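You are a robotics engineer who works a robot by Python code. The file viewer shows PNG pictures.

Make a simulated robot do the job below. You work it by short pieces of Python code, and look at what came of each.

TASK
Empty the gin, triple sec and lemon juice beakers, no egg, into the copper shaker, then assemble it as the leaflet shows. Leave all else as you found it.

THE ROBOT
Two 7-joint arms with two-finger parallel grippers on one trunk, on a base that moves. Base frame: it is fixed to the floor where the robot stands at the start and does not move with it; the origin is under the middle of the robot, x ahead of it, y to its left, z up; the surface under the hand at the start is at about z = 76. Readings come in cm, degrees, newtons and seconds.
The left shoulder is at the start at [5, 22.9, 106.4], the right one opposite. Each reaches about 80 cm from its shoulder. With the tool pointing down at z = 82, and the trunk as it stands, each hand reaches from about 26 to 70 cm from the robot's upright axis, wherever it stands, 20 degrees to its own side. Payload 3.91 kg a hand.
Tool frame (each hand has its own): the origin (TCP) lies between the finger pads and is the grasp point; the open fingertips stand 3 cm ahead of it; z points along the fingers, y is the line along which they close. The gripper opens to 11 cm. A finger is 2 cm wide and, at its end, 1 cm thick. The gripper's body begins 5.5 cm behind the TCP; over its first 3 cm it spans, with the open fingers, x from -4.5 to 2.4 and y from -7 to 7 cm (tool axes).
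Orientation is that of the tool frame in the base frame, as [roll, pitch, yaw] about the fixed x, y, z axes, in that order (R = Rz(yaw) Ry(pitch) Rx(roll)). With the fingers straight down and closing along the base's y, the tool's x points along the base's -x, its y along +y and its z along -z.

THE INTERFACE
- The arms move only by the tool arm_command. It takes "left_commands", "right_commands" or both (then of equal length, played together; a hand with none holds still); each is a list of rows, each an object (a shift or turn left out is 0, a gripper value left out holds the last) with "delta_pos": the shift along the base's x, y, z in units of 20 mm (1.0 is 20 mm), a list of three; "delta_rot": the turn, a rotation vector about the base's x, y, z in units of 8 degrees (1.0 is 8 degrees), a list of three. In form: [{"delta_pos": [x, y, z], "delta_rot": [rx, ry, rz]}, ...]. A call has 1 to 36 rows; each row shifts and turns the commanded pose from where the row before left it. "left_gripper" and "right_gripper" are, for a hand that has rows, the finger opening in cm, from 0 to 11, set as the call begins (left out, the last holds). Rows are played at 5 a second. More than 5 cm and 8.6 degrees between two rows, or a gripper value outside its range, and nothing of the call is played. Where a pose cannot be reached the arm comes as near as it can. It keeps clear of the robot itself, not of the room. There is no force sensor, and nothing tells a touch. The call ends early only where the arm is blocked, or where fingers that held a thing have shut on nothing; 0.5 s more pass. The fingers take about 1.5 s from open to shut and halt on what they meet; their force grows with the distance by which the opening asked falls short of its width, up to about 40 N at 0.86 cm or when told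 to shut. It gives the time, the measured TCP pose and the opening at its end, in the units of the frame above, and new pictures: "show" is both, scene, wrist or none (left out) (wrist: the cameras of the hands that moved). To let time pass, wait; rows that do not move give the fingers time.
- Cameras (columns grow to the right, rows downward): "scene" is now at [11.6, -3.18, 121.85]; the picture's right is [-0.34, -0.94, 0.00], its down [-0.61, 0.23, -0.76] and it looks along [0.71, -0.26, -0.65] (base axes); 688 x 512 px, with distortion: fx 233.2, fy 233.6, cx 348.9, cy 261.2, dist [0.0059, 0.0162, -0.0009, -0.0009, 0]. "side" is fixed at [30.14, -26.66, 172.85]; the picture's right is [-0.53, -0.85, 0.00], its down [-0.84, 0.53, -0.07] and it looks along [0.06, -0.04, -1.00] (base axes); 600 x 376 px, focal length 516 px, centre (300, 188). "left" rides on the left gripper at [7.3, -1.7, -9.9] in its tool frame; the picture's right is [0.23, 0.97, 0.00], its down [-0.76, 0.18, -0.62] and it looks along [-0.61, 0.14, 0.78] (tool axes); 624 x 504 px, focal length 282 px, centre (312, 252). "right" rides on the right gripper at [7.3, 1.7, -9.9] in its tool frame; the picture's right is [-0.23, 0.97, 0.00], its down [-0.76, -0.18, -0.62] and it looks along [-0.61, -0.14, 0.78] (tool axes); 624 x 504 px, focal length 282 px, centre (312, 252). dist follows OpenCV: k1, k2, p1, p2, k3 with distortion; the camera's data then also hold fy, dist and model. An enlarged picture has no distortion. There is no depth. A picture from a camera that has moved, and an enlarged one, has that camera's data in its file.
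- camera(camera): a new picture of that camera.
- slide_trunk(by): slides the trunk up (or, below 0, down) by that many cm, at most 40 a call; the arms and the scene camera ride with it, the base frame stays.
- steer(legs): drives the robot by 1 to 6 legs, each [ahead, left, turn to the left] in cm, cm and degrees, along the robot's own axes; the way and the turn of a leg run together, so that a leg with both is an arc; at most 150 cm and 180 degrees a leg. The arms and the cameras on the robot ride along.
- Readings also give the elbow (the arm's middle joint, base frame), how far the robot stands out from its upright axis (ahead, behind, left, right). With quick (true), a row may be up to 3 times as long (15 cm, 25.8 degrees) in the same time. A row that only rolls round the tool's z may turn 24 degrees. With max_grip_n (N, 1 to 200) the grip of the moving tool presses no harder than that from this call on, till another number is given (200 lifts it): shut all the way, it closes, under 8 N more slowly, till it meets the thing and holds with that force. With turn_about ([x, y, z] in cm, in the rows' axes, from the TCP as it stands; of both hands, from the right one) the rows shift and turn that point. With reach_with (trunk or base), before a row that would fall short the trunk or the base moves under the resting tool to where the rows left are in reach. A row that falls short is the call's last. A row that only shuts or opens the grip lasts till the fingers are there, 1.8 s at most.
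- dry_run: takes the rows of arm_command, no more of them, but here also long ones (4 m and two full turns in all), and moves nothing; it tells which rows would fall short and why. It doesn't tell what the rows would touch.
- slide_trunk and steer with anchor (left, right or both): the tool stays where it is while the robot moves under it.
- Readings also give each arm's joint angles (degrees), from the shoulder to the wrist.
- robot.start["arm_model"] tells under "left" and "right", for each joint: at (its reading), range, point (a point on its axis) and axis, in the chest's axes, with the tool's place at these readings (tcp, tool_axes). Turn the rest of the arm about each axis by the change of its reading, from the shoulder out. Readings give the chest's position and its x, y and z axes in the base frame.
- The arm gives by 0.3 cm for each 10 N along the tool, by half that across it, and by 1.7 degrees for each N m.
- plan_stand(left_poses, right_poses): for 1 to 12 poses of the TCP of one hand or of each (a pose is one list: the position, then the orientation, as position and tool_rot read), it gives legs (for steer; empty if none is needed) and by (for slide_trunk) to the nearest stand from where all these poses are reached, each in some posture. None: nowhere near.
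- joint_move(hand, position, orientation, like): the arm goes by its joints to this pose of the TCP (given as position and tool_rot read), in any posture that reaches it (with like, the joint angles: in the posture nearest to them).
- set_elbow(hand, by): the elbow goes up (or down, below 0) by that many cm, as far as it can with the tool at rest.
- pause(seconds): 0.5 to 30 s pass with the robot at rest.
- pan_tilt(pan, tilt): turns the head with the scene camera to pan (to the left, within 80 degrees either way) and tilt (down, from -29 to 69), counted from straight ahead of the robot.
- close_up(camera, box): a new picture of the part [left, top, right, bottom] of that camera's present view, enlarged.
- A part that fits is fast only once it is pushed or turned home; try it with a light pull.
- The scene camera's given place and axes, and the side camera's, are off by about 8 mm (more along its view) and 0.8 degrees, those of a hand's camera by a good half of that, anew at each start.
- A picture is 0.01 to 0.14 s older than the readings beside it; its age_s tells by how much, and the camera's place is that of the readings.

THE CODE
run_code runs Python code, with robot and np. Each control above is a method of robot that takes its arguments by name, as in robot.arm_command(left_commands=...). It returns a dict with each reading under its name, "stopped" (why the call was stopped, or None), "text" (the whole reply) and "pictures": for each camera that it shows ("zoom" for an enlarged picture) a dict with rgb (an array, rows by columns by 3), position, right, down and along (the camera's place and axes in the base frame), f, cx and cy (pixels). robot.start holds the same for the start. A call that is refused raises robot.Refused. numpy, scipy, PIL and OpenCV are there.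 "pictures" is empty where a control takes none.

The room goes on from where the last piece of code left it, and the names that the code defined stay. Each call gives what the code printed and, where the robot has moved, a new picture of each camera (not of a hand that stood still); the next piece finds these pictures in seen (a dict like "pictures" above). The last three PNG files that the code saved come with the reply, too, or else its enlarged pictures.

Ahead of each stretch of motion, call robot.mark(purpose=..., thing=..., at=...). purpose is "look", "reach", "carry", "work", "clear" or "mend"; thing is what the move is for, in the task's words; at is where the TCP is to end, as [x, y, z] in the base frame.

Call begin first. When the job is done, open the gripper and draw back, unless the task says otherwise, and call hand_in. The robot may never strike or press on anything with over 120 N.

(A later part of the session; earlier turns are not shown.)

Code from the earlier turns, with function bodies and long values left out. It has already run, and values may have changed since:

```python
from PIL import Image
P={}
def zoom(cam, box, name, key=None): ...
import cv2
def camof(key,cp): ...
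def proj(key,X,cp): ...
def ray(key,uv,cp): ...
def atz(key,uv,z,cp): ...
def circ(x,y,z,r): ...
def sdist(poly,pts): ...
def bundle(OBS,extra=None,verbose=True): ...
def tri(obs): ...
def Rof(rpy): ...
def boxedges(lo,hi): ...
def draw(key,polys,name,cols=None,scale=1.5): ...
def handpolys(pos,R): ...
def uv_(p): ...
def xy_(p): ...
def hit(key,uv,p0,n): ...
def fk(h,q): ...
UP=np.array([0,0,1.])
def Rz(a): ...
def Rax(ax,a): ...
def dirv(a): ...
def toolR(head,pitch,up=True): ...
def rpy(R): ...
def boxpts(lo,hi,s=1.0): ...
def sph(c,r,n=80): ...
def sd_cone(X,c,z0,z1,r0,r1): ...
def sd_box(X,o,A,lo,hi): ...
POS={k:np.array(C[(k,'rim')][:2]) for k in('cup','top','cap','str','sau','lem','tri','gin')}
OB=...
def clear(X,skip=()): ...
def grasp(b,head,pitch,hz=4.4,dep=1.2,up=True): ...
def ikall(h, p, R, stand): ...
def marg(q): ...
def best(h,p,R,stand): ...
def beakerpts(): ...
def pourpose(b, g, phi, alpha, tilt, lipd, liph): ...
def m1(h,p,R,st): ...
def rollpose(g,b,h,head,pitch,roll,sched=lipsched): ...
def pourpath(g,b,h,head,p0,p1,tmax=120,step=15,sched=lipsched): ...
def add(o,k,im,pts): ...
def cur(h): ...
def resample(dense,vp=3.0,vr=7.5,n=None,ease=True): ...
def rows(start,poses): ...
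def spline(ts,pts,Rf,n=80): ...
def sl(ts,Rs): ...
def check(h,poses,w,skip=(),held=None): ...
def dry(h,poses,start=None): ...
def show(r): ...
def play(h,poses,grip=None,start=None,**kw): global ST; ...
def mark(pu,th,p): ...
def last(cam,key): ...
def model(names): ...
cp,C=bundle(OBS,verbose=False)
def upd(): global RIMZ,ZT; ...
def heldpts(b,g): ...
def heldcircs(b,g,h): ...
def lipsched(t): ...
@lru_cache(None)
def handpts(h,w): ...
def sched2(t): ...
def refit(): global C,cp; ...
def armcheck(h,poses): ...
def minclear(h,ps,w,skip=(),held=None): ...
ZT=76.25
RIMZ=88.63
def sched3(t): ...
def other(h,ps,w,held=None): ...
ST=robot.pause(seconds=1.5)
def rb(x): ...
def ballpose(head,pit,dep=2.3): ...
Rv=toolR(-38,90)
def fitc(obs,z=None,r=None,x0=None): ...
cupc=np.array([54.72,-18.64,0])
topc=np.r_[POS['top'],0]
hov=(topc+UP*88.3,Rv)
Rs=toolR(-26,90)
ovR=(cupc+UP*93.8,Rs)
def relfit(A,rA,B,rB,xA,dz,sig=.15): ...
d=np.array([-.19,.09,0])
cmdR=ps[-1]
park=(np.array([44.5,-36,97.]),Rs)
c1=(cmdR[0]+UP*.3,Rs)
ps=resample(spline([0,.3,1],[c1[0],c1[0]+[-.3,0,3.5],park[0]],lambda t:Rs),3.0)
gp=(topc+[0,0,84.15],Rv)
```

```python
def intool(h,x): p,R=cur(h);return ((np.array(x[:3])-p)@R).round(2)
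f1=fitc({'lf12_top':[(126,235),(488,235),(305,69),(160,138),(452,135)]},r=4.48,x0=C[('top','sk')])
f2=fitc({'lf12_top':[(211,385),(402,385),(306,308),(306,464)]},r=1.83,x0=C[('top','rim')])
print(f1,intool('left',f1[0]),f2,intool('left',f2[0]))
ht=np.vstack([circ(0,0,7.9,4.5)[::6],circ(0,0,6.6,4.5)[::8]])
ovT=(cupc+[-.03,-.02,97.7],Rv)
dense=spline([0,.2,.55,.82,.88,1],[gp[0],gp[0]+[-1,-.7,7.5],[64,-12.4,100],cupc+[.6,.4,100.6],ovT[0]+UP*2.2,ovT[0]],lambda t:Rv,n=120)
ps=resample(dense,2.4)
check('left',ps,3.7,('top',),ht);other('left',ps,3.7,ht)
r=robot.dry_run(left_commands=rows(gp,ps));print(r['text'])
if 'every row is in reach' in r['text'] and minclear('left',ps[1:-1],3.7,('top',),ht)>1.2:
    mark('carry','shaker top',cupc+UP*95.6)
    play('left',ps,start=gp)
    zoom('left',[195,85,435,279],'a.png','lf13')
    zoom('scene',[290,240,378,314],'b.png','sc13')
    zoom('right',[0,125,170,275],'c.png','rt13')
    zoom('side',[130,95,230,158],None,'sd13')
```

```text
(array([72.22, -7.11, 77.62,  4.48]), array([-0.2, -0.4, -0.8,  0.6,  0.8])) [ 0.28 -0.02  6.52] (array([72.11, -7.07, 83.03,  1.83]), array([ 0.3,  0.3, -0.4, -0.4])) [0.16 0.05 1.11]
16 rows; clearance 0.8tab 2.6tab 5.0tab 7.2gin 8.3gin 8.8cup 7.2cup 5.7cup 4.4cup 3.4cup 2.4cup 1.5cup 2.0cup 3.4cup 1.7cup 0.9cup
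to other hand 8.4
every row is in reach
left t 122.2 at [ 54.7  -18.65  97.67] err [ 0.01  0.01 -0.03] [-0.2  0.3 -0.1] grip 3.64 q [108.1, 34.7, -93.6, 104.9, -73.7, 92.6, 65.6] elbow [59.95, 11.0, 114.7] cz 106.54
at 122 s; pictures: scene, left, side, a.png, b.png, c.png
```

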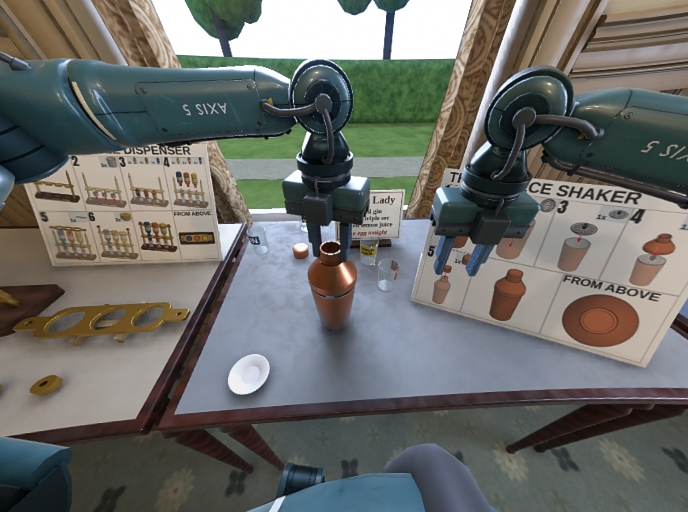

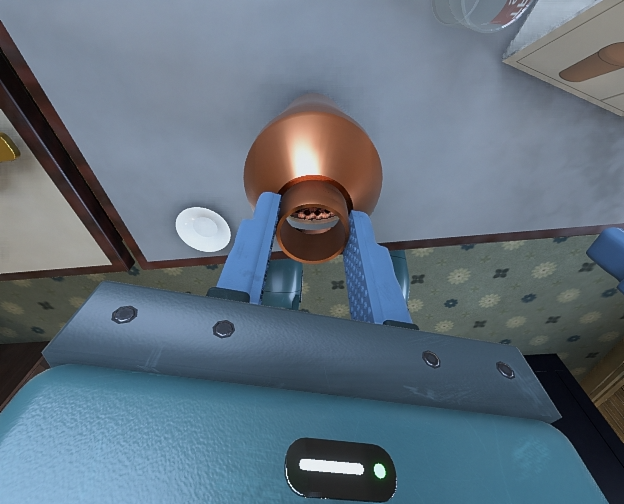

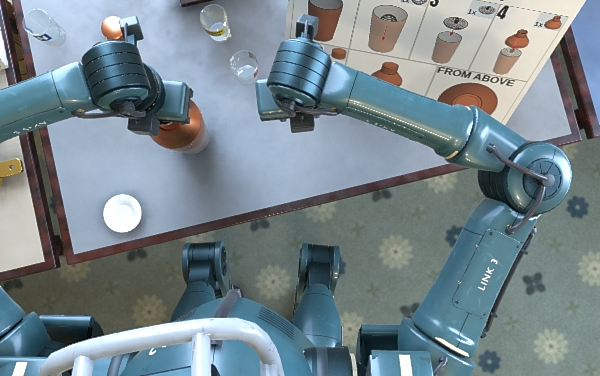

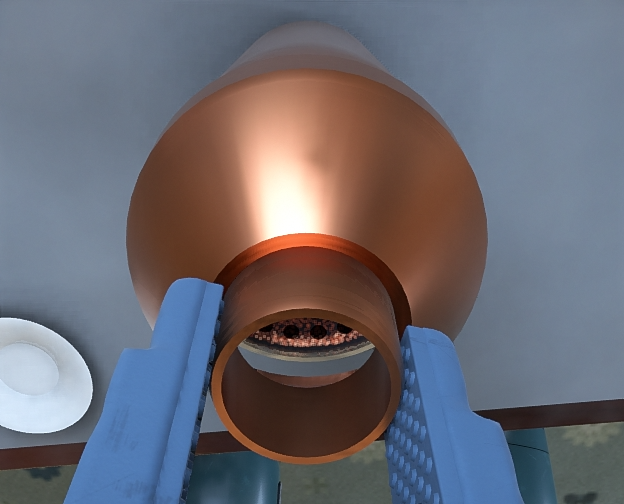

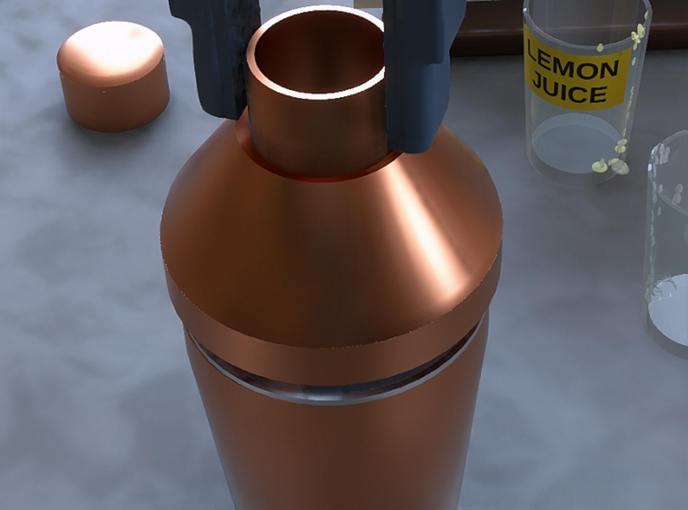

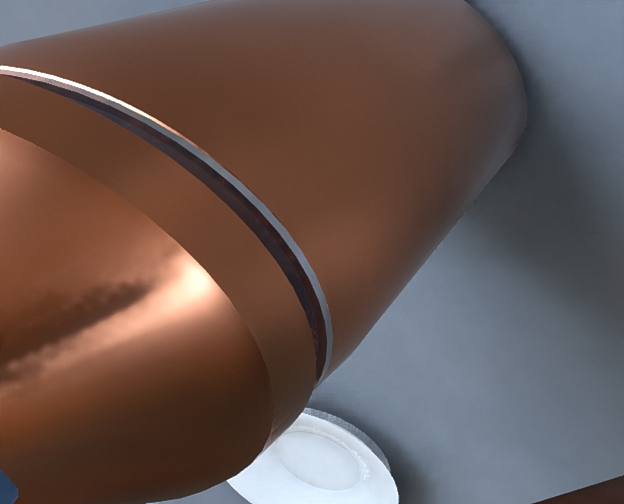

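```python
A={'sc13':[(334,405),(200,351),(470,343)],'rt13':[(0,65),(100,92),(200,148),(290,237),(333,340)]}
B={'sc13':[(160,232),(503,225),(333,348),(200,314),(465,303)],'rt13':[(0,128),(100,183),(200,263),(272,400)]}
x,ks=relfit(A,4.19,B,4.49,[54.67,-18.68,88.6],2.5)
for i,(k,n) in enumerate(zip(ks,'ab')):
    sh=x[6+3*i:9+3*i];b=x[:3]+x[3:6]+sh;draw(k,[circ(*(x[:3]+sh),4.19),circ(*b,4.49),circ(*(b-UP*1.31),4.5),circ(*(b+UP*5.6),1.83)],n+'.png',scale=1.3)
Image.fromarray(P['sd13']['rgb']).save('c.png')
```

```text
[[0.3, 0.2, 0.2, -1.1, 1.5], [-0.3, -0.8, 1.5, -1.3], [-0.4, 0.2, -0.8], [-0.5, 0.0, -1.9, 1.6, 2.0]]
A [ 54.59 -18.72  88.7 ] B-A [ 0.11 -0.01  2.34] +- [0.03 0.03 0.04] shifts [ 0.07 -0.03  0.05 -0.07  0.03 -0.05]
at 122 s; pictures: a.png, b.png, c.png
```

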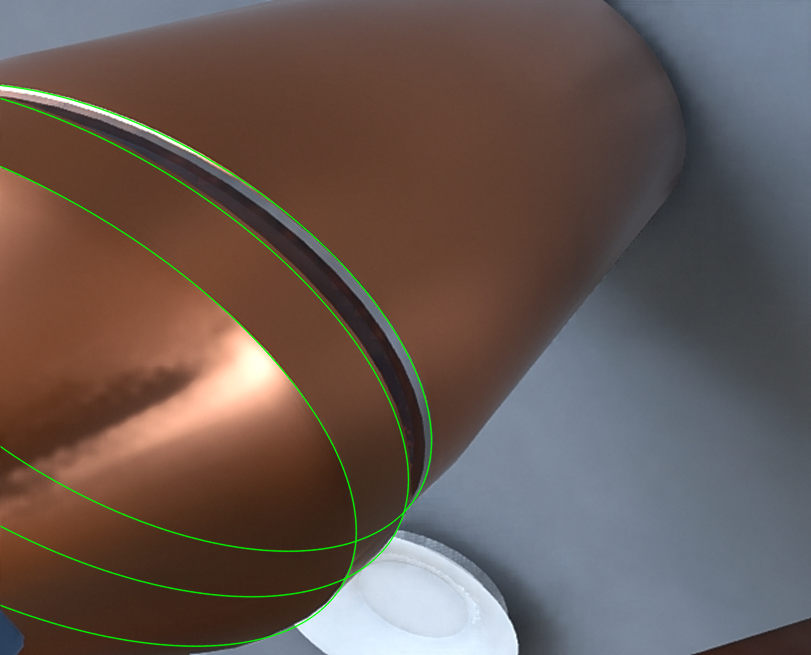

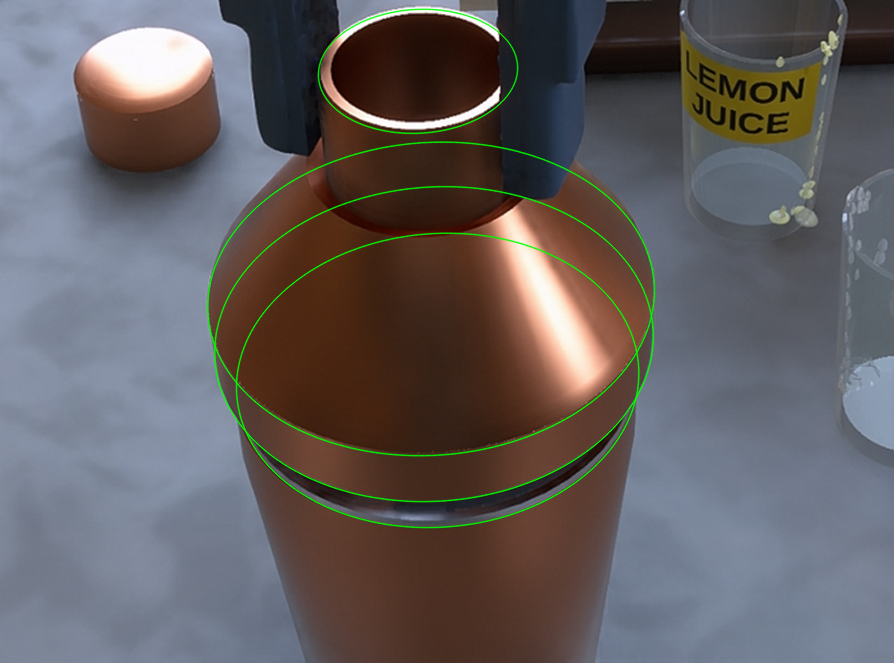

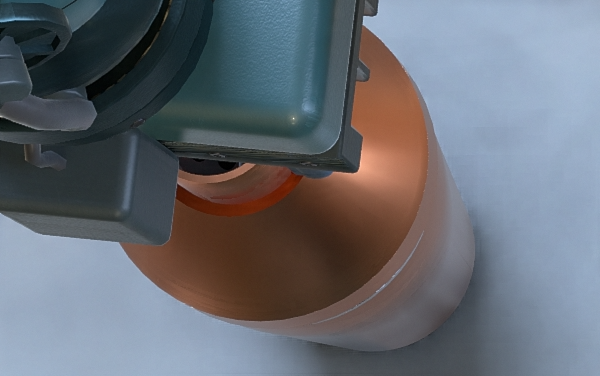

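```python
d=np.array([-.12,.04,0])
ps=[(ovT[0]+d+UP*z,Rv) for z in(-.35,-.7,-1.0,-1.35,-1.7,-2.0)]
play('left',ps,start=ovT);cmdL=ps[-1]
def look(tag):
    zoom('left',[195,85,435,279],'a.png','lf'+tag)
    zoom('scene',[290,240,378,314],'b.png','sc'+tag)
    zoom('right',[0,125,170,275],'c.png','rt'+tag)
    zoom('side',[130,95,230,158],None,'sd'+tag)
look('14')
```

```text
left t 123.6 at [ 54.68 -18.65  95.74] err [ 0.11 -0.03  0.04] [-0.2  0.3 -0.1] grip 3.64 q [106.3, 35.0, -94.6, 106.1, -75.7, 90.8, 66.3] elbow [60.14, 11.14, 113.72] cz 106.54
at 124 s; pictures: scene, left, side, a.png, b.png, c.png
```

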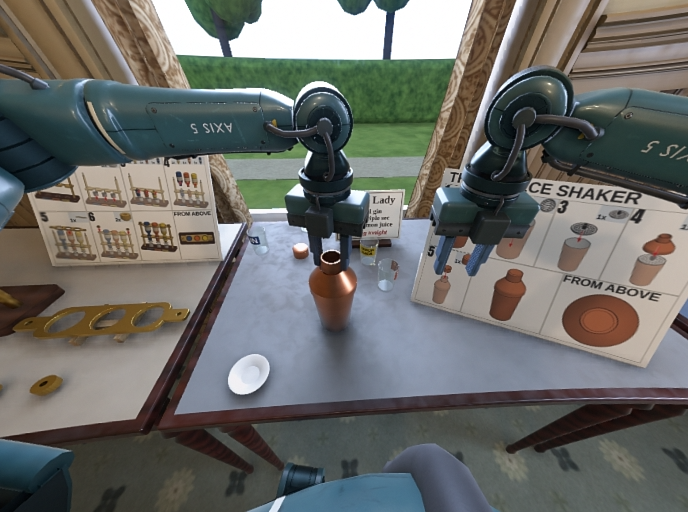

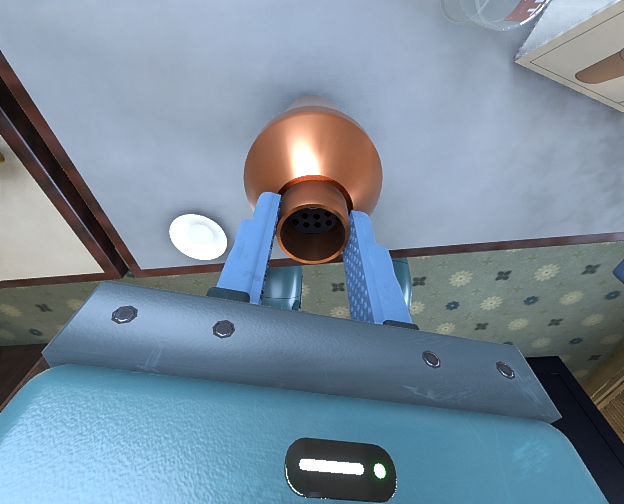

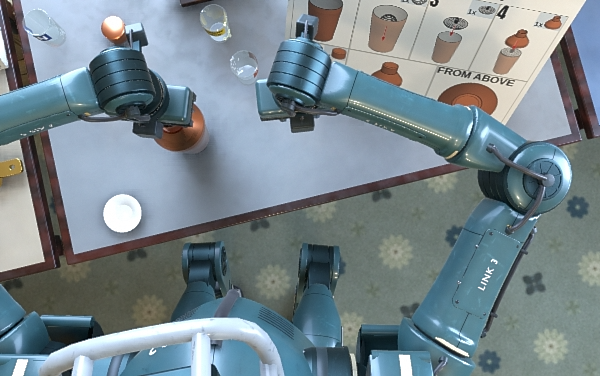

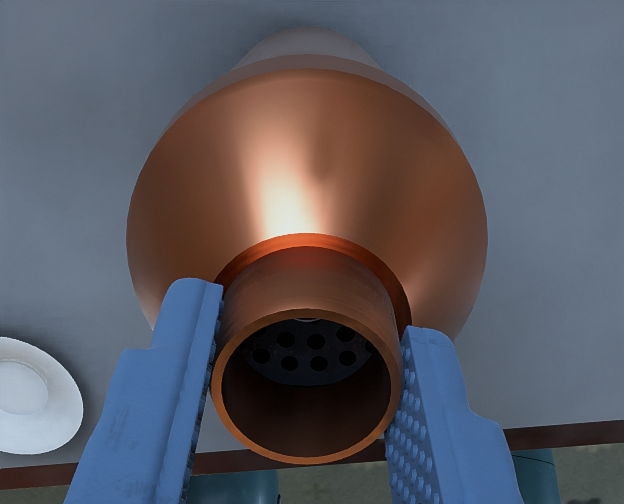

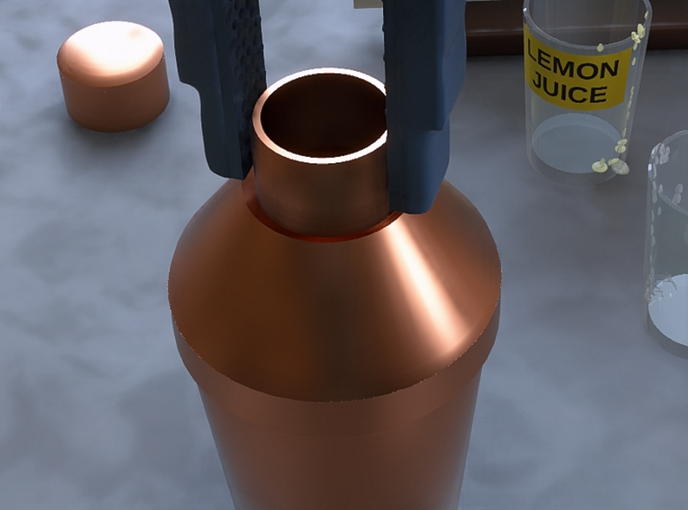

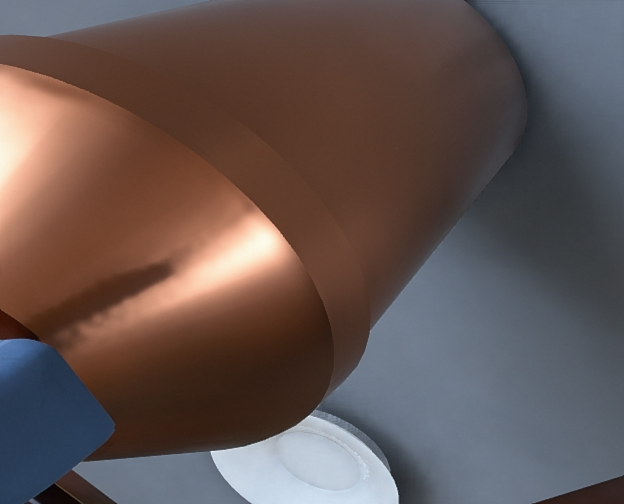

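```python
def shift(k0,k1,box,m=45):
    a=cv2.cvtColor(P[k0]['rgb'],cv2.COLOR_RGB2GRAY).astype(np.float32);b=cv2.cvtColor(P[k1]['rgb'],cv2.COLOR_RGB2GRAY).astype(np.float32)
    l,t,r,bt=box;L,T=max(l-m,0),max(t-m,0)
    M=cv2.matchTemplate(b[T:bt+m,L:r+m],a[t:bt,l:r],cv2.TM_CCOEFF_NORMED);y,x=np.unravel_index(M.argmax(),M.shape)
    sub=lambda u,v,w:.5*(u-w)/(u-2*v+w)
    dx=sub(*M[y,x-1:x+2]) if 0<x<M.shape[1]-1 else 0;dy=sub(*M[y-1:y+2,x]) if 0<y<M.shape[0]-1 else 0
    return round(float(L+x+dx-l),1),round(float(T+y+dy-t),1),round(float(M.max()),2)
seatL=cmdL
mark('work','shaker top',cmdL[0]-UP*1.0)
ps=[(seatL[0]+UP*z,Rv) for z in(-.35,-.7,-1.0,-1.0)]
play('left',ps,start=cmdL);cmdL=ps[-1]
look('15')
print('neck',shift('sc14','sc15',(270,130,380,250)),'cap(ref)',shift('sc14','sc15',(50,15,175,135)),'in hand',shift('lf14','lf15',(240,225,380,330)),'cup base',shift('rt14','rt15',(450,10,560,200)))
```

```text
left t 124.6 at [ 54.73 -18.61  95.48] err [0.16 0.01 0.78] [-0.2 -0.1 -0.1] grip 3.64 q [106.0, 35.0, -94.7, 106.4, -76.3, 90.4, 66.5] elbow [60.43, 10.93, 113.32] cz 106.61
neck (1.3, 8.3, 0.98) cap(ref) (0.8, 0.9, 1.0) in hand (-0.0, -0.1, 0.99) cup base (-0.0, -1.5, 1.0)
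at 125 s; pictures: scene, side, a.png, b.png, c.png
```

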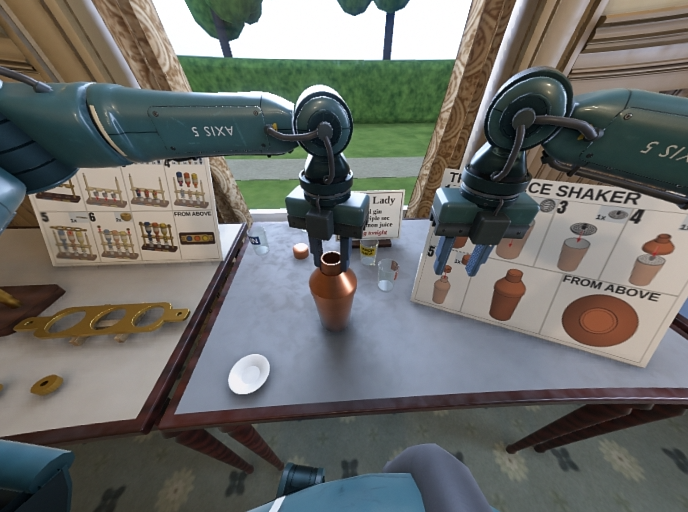

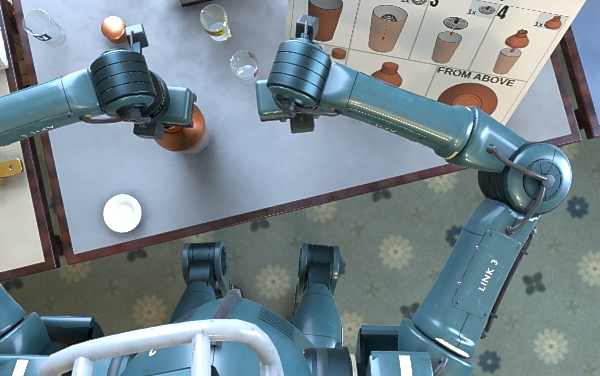

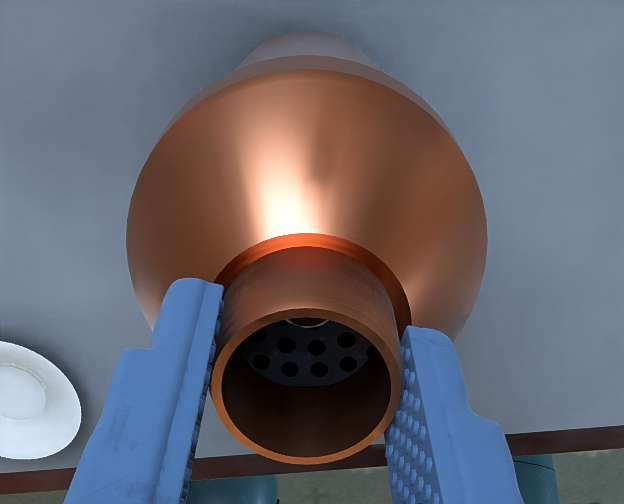

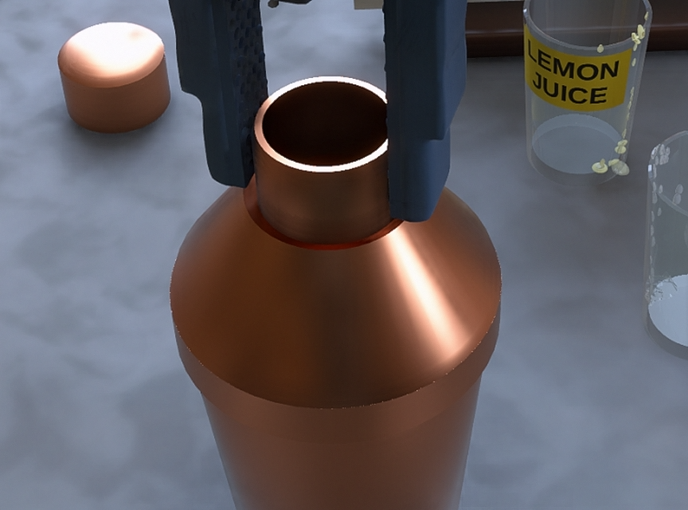

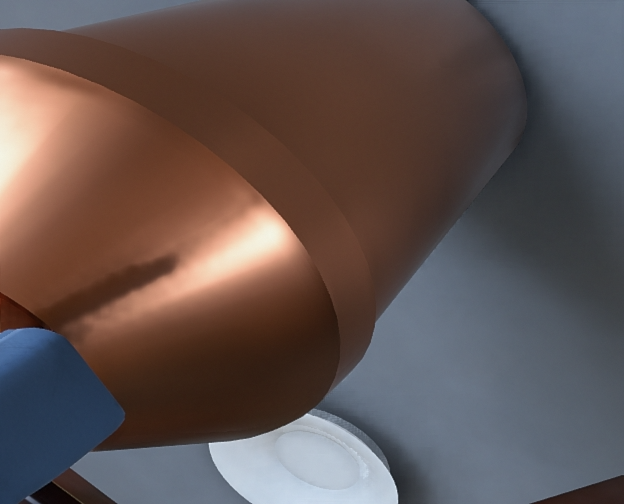

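```python
ps=[(seatL[0]+UP*z,Rv) for z in(-.5,-.1,.3)]
mark('work','shaker top',ps[-1][0])
play('left',ps,start=cmdL);cmdL=ps[-1]
look('16')
print('neck',shift('sc15','sc16',(270,130,380,250)),'cap(ref)',shift('sc15','sc16',(50,15,175,135)),'holes',shift('lf15','lf16',(255,330,360,380),20),'cup base',shift('rt15','rt16',(450,10,560,200)))
```

```text
left t 125.6 at [ 54.52 -18.76  95.89] err [-0.05 -0.14 -0.11] [-0.   0.3 -0.1] grip 3.64 q [106.3, 34.8, -94.3, 106.1, -75.6, 91.0, 66.4] elbow [60.19, 10.57, 113.67] cz 106.48
neck (2.7, -11.7, 0.98) cap(ref) (-1.1, -1.2, 1.0) holes (0.0, 0.1, 0.98) cup base (3.7, 6.4, 0.98)
at 126 s; pictures: scene, left, side, a.png, b.png, c.png
```

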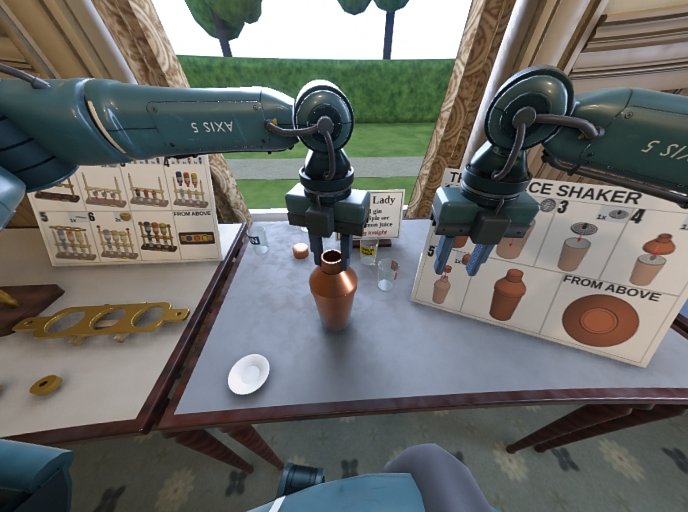

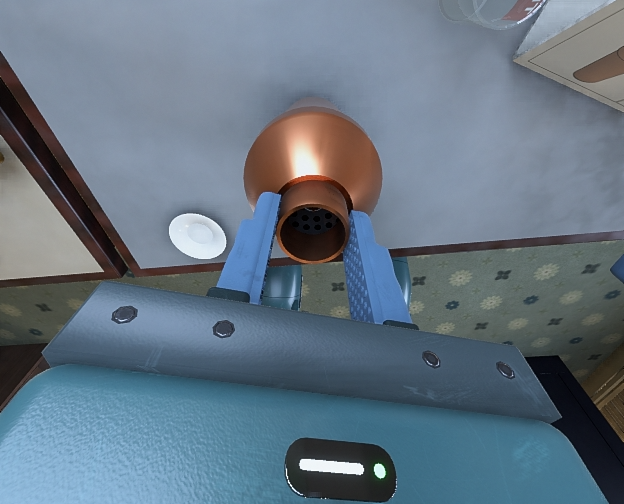

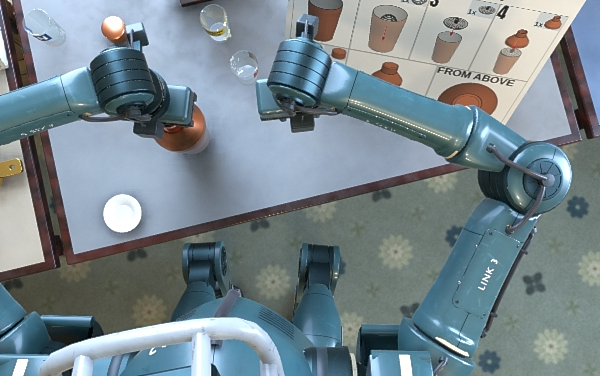

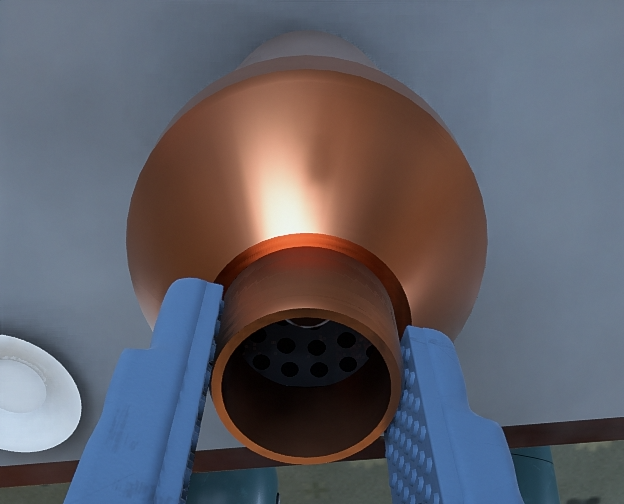

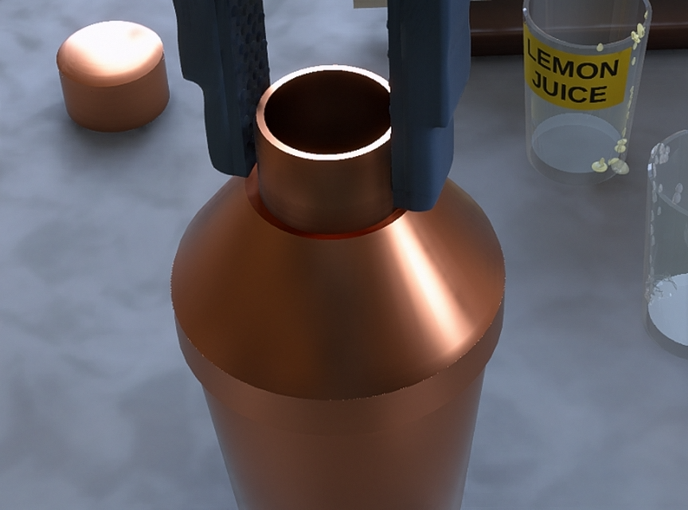

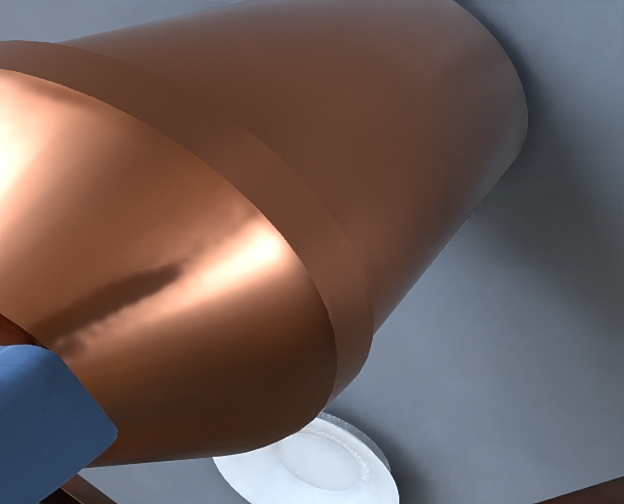

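```python
capc=np.r_[POS['cap'],0]
OB.pop('top')
OB['cup']=lambda X:np.minimum.reduce([sd_cone(X,POS['cup'],ZT,88.8,3.3,4.6),sd_cone(X,POS['cup'],88.8,92.1,4.5,2.3),sd_cone(X,POS['cup'],ZT,94.45,1.85,1.85)])
c1=(seatL[0]-UP*.22,Rv)
hovC=(capc+UP*83.5,Rv)
ps=resample(spline([0,.15,.5,.85,1],[c1[0],c1[0]+[.1,0,3.6],[68,-17.5,96],capc+[-.6,0,87.5],hovC[0]],lambda t:Rv,n=120),3.0)
gc=(capc+UP*79.8,Rv)
check('left',ps+[gc],6.6);armcheck('left',ps+[gc])
r=robot.dry_run(left_commands=rows(cmdL,ps+[gc]));print(r['text'])
assert 'every row is in reach' in r['text'] and minclear('left',ps,6.6)>0.9
play('left',[(seatL[0],Rv),c1],start=cmdL)
mark('clear','shaker top',c1[0]+UP*3.6)
play('left',[c1]*3,start=c1,grip=6.6)
mark('reach','cap',gc[0])
play('left',ps,start=c1)
zoom('left',[215,100,415,262],None,'lf17');draw('lf17',model(['cap']),'a.png',scale=1)
zoom('scene',[290,240,378,314],'b.png','sc17')
zoom('side',[120,90,220,153],'c.png','sd17')
```

```text
15 rows; clearance 1.5cup 1.9cup 1.2cup 1.2cup 3.3cup 4.8cup 6.8cup 8.6cup 8.9sig 6.5sig 4.7sig 4.2sig 2.7cap 1.8cap 0.5tab
forearm (np.float64(6.199999999999999), 'sign')
every row is in reach
left t 126.3 at [ 54.56 -18.65  95.42] err [-0.01 -0.03 -0.06] [-0.2  0.3 -0.1] grip 3.64 q [106.8, 34.9, -95.6, 106.2, -75.4, 89.8, 66.1] elbow [60.31, 11.14, 113.87] cz 106.45
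left t 127.5 at [ 54.57 -18.65  95.42] err [ 0.   -0.03 -0.06] [-0.2  0.3 -0.1] grip 6.58 q [106.8, 34.9, -95.6, 106.3, -75.4, 89.9, 66.1] elbow [60.31, 11.14, 113.87] cz 106.45
left t 130.7 at [ 79.66 -17.12  83.53] err [-0.1  -0.03  0.03] [-0.1  0.3 -0.1] grip 6.58 q [89.3, 26.4, -98.3, 46.7, -84.2, 83.4, 15.4] elbow [60.46, 5.78, 105.74] cz 106.45
at 131 s; pictures: scene, left, side, a.png, b.png, c.png
```

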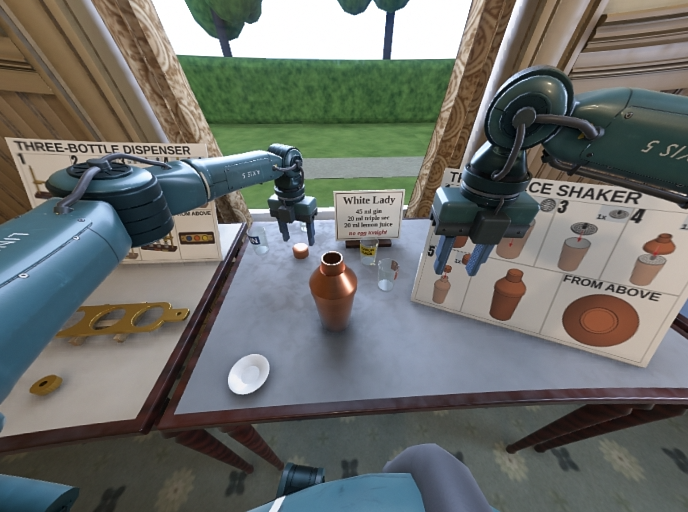

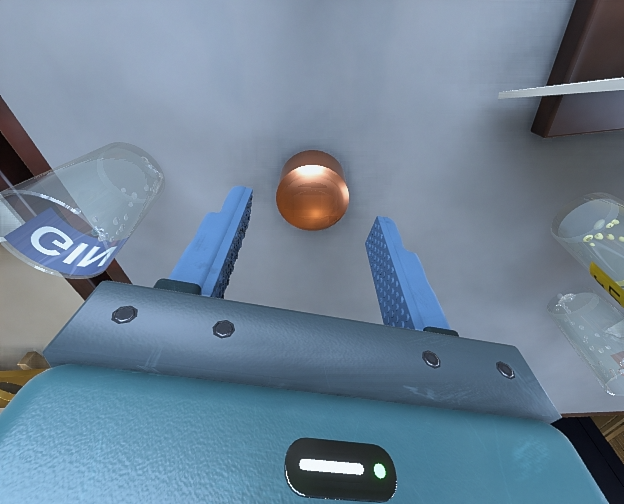

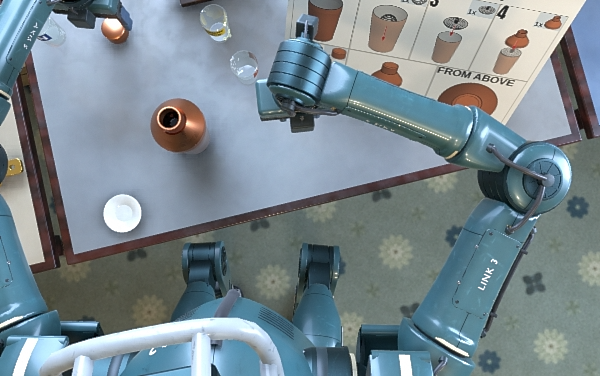

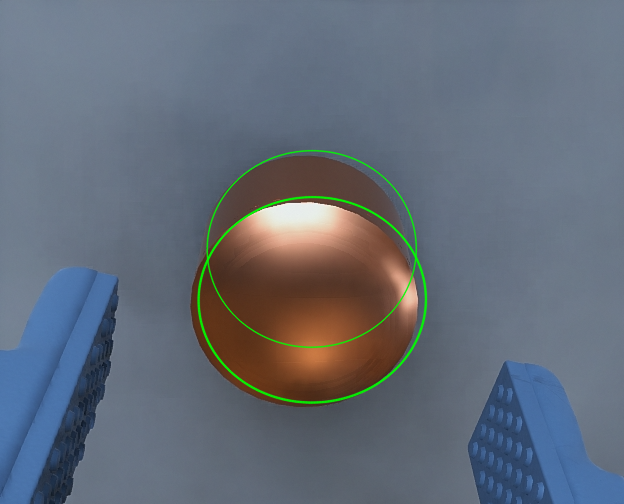

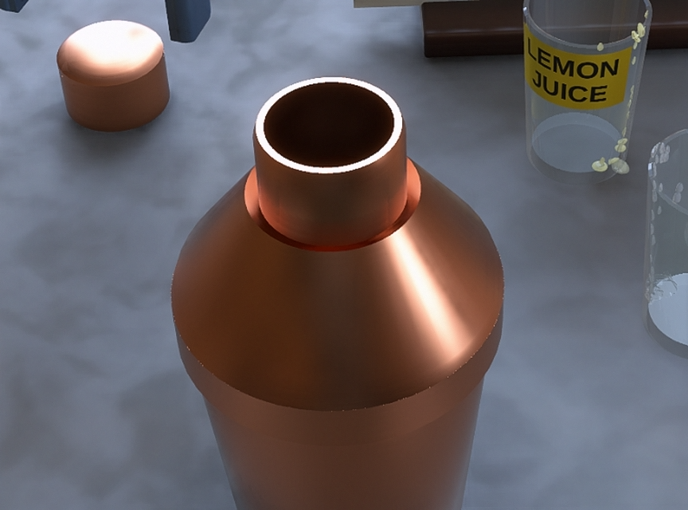

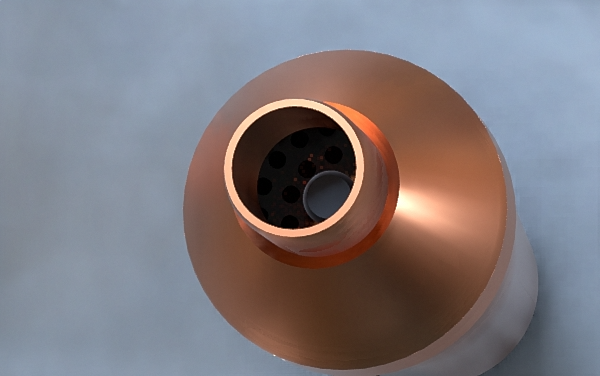

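```python
f=fitc({'lf17':[(191,305),(418,303),(305,202),(304,407)]},r=2.21,x0=C[('cap','rim')]);o=intool('left',f[0]);print(f,o)
nk=fitc({'sc17':[(256,127),(403,122),(330,77),(330,174)],'sd17':[(224,167),(364,167),(294,98),(294,237)]},x0=[54.6,-18.7,94.4,1.8]);print('neck',nk)
assert np.abs(o[:2]).max()<.4
gc=(hovC[0]+Rv[:,0]*(o[0]-.05)+Rv[:,1]*o[1]-UP*3.7,Rv)
play('left',resample([hovC,gc],1.4),start=hovC)
play('left',[gc],start=gc,grip=0,max_grip_n=40)
assert 4.1<ST['left_grip_width']<4.7
zoom('left',[215,130,415,292],'a.png','lf18')
hc=np.vstack([circ(0,0,3.6,2.3)[::10],circ(0,0,1,2.3)[::10]])
ovC=(np.r_[seatL[0][:2],0]+Rv[:,0]*.1+UP*(nk[0][2]+3.6+.9),Rv)
dense=spline([0,.2,.55,.88,1],[gc[0],gc[0]+[-1.2,0,7.5],[68,-17.6,98],ovC[0]+[.8,0,1.4],ovC[0]],lambda t:Rv,n=120)
ps=resample(dense,2.8)
check('left',ps,4.5,('cap',),hc);other('left',ps,4.5,hc)
r=robot.dry_run(left_commands=rows(gc,ps));print(r['text'])
if 'every row is in reach' in r['text'] and minclear('left',ps[1:-1],4.5,('cap',),hc)>1.2:
    mark('carry','cap',ovC[0]-UP*3.1)
    play('left',ps,start=gc)
    zoom('left',[215,130,415,292],'a.png','lf19')
    zoom('scene',[295,222,367,282],'b.png','sc19')
    zoom('right',[0,150,150,330],'c.png','rt19')
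    zoom('side',[120,90,220,153],None,'sd19')
```

```text
(array([ 79.78, -16.95,  78.65,   2.21]), array([-0.2, -0.2,  0.2,  0.2])) [ 0.01 -0.23  4.88]
neck (array([ 54.52, -18.73,  94.38,   1.82]), array([-1.5,  1.3, -0. ,  0.7,  1.3, -1.8,  0.1,  0.2]))
left t 132.0 at [ 79.93 -16.82  79.73] err [ 0.06  0.07 -0.07] [-0.2  0.3 -0.1] grip 6.58 q [85.5, 25.4, -98.6, 44.2, -84.9, 79.8, 14.1] elbow [60.14, 5.42, 103.87] cz 106.45
left t 133.2 at [ 79.93 -16.82  79.73] err [ 0.06  0.07 -0.07] [-0.2  0.3 -0.1] grip 4.25 q [85.5, 25.4, -98.6, 44.2, -84.9, 79.8, 14.1] elbow [60.14, 5.42, 103.87] cz 106.45
16 rows; clearance 0.9tab 2.9tab 4.4sig 4.7sig 5.5sig 7.4sig 8.8sig 9.8sig 8.4cup 6.8cup 5.4cup 3.3cup 1.8cup 2.1cup 1.7cup 0.9cup
to other hand 8.4
every row is in reach
left t 136.7 at [ 54.66 -18.71  99.03] err [ 0.01 -0.03  0.15] [-0.2  0.3 -0.1] grip 4.25 q [110.0, 34.2, -93.4, 103.9, -71.8, 93.5, 65.3] elbow [59.46, 10.77, 115.25] cz 106.46
at 137 s; pictures: scene, left, side, a.png, b.png, c.png
```

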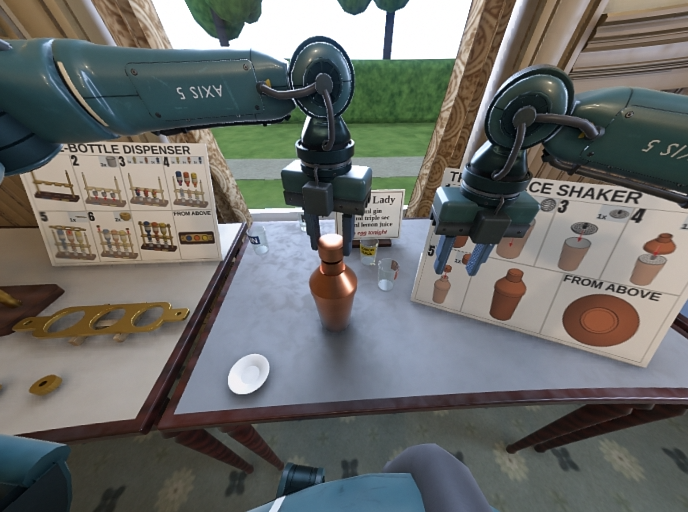

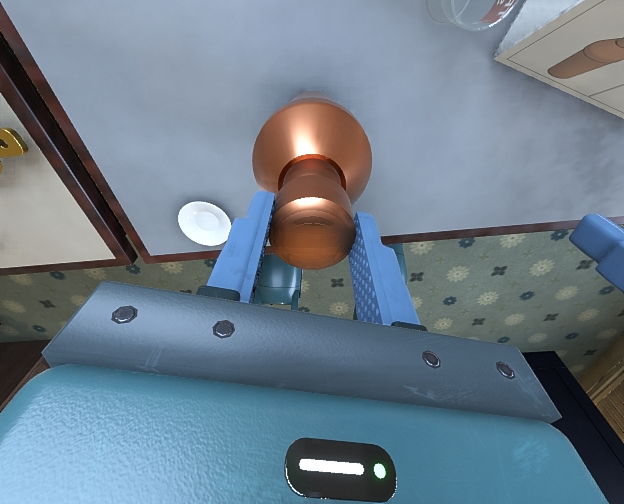

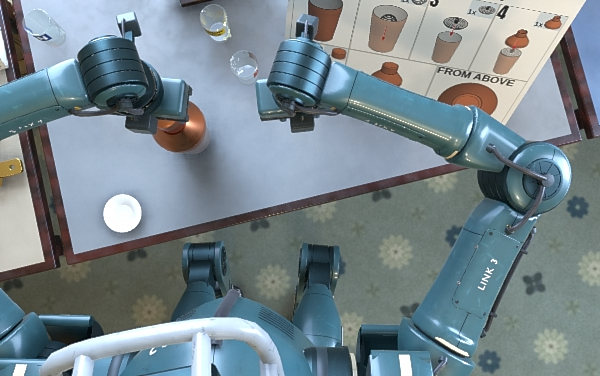

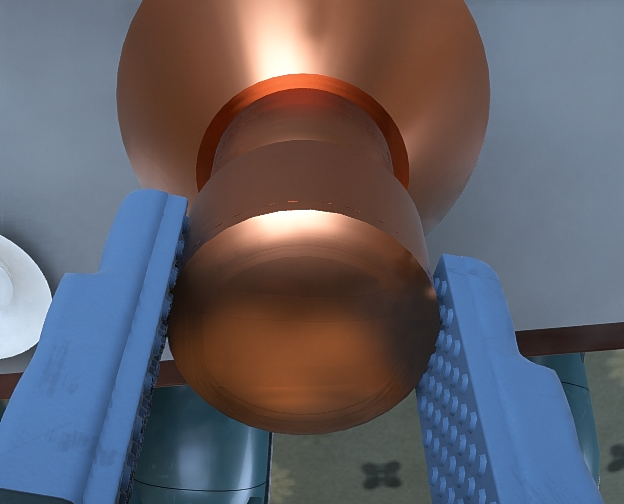

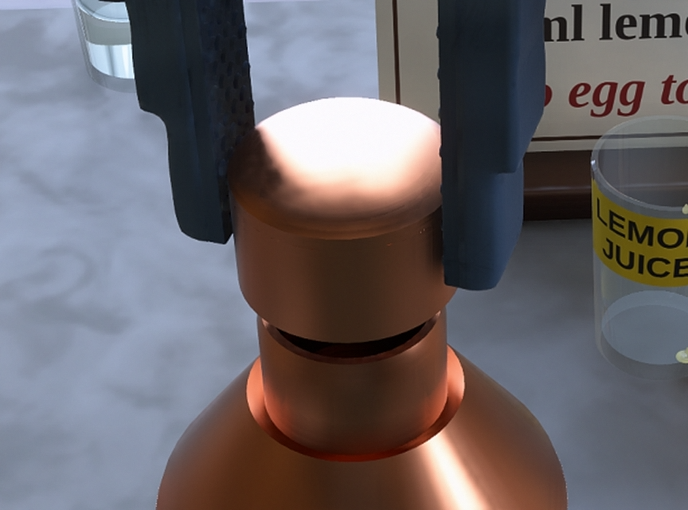

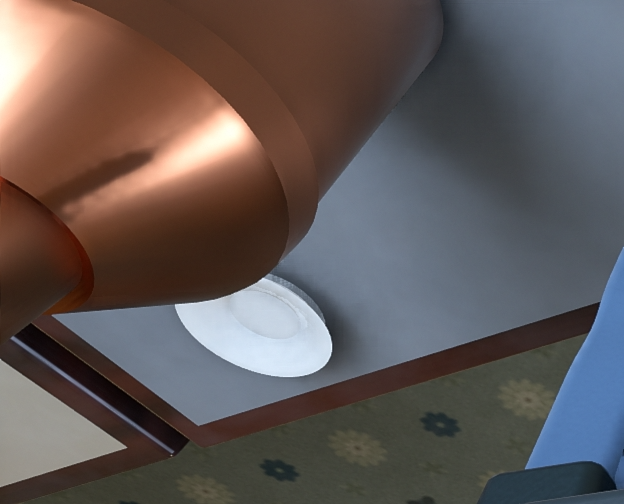

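```python
A={'lf19':[(196,172),(303,73),(409,175),(230,100),(378,102)],'sc19':[(247,392),(357,461),(465,385)]}
B={'lf19':[(303,140),(240,157),(368,158)],'sc19':[(350,343),(270,322),(430,317),(238,275)]}
B2={'lf19':[(166,320),(303,210),(304,435),(441,315)],'sc19':[(343,97),(345,240)]}
x2,ks=relfit(A,2.26,B2,2.21,[54.55,-18.7,92.1],5.8)
x,ks=relfit(A,2.26,B,2.25,[54.55,-18.7,92.1],3.3)
for i,(k,n) in enumerate(zip(ks,'ab')):
    sh=x[6+3*i:9+3*i];b=x[:3]+x[3:6]+sh;draw(k,[circ(*(x[:3]+sh),2.26),circ(*(x[:3]+sh+UP*2.3),1.82),circ(*b,2.25),circ(*(b+UP*2.4),2.21)],n+'.png',scale=1.3)
```

```text
[[-0.1, 0.2, -0.5, -0.3, 0.1], [0.4, -0.2, -0.2, 0.4], [-0.0, -0.1, 0.0], [0.8, 0.8]]
A [ 54.51 -18.69  92.19] B-A [-0.01 -0.03  5.65] +- [0.02 0.02 0.04] shifts [ 0.05  0.03 -0.02 -0.05 -0.03  0.02]
[[0.0, 0.2, 0.1, -0.4, 0.3], [1.0, -0.1, -1.2], [0.7, 0.0, 0.1], [1.5, -0.5, -1.3, -1.0]]
A [ 54.56 -18.71  92.1 ] B-A [-0.03 -0.03  3.23] +- [0.02 0.02 0.03] shifts [-0.01  0.06  0.01  0.01 -0.06 -0.01]
at 137 s; pictures: a.png, b.png
```

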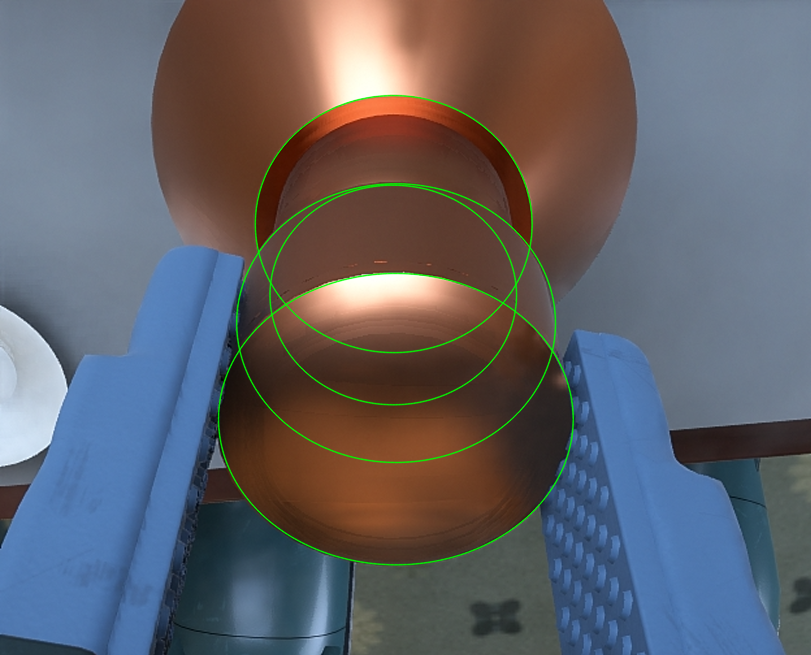

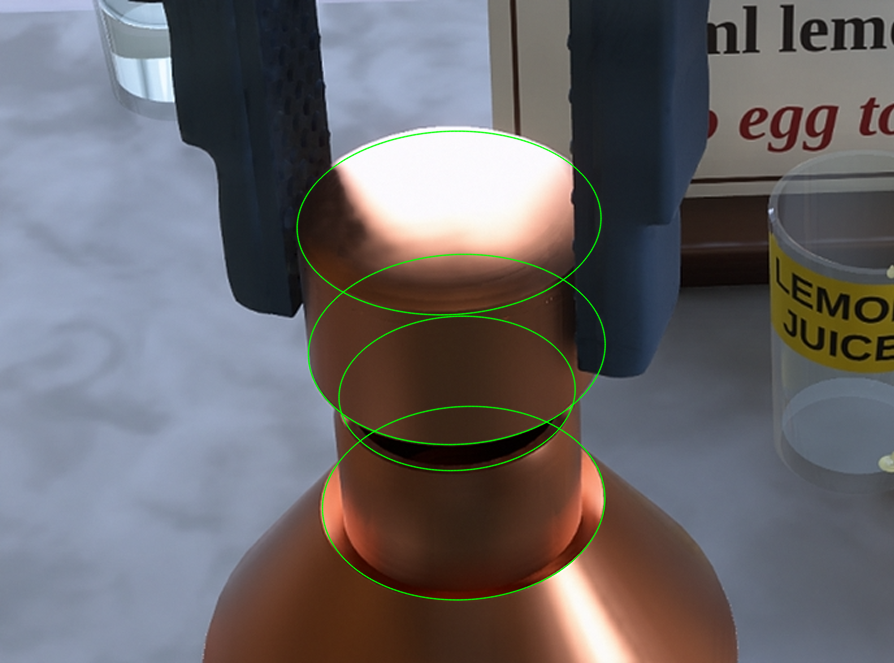

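```python
def look(tag):
    zoom('left',[215,100,415,292],'a.png','lf'+tag)
    zoom('scene',[290,240,378,314],'b.png','sc'+tag)
    zoom('right',[0,125,170,275],'c.png','rt'+tag)
bC=ovC[0]+[.02,.03,0]
ps=[(bC+UP*z,Rv) for z in(-.4,-.8,-1.2,-1.8,-2.4,-2.8)]
play('left',ps,start=ovC);cmdL=ps[-1]
look('20')
if cur('left')[0][2]-cmdL[0][2]<.4:
    ps=[(bC+UP*z,Rv) for z in(-3.2,-3.6,-3.9,-3.9)]
    mark('work','cap',ps[-1][0])
    play('left',ps,start=cmdL);cmdL=ps[-1]
    look('21')
    print('cap',shift('sc20','sc21',(270,130,380,220)),'in hand',shift('lf20','lf21',(240,240,380,330)))
```

```text
left t 138.3 at [ 54.63 -18.66  96.05] err [-0.04 -0.01 -0.03] [-0.2  0.3 -0.1] grip 4.25 q [107.2, 34.9, -95.0, 105.8, -74.9, 90.7, 65.9] elbow [60.31, 10.9, 114.13] cz 106.46
left t 139.1 at [ 54.68 -18.66  95.79] err [ 0.01 -0.01  0.81] [-0.5  0.2 -0.1] grip 4.25 q [106.8, 35.0, -95.0, 106.0, -75.4, 90.3, 66.0] elbow [60.43, 11.11, 113.69] cz 106.45
cap (1.7, 7.9, 0.99) in hand (-0.0, -0.0, 1.0)
at 139 s; pictures: scene, left, side, a.png, b.png, c.png
```

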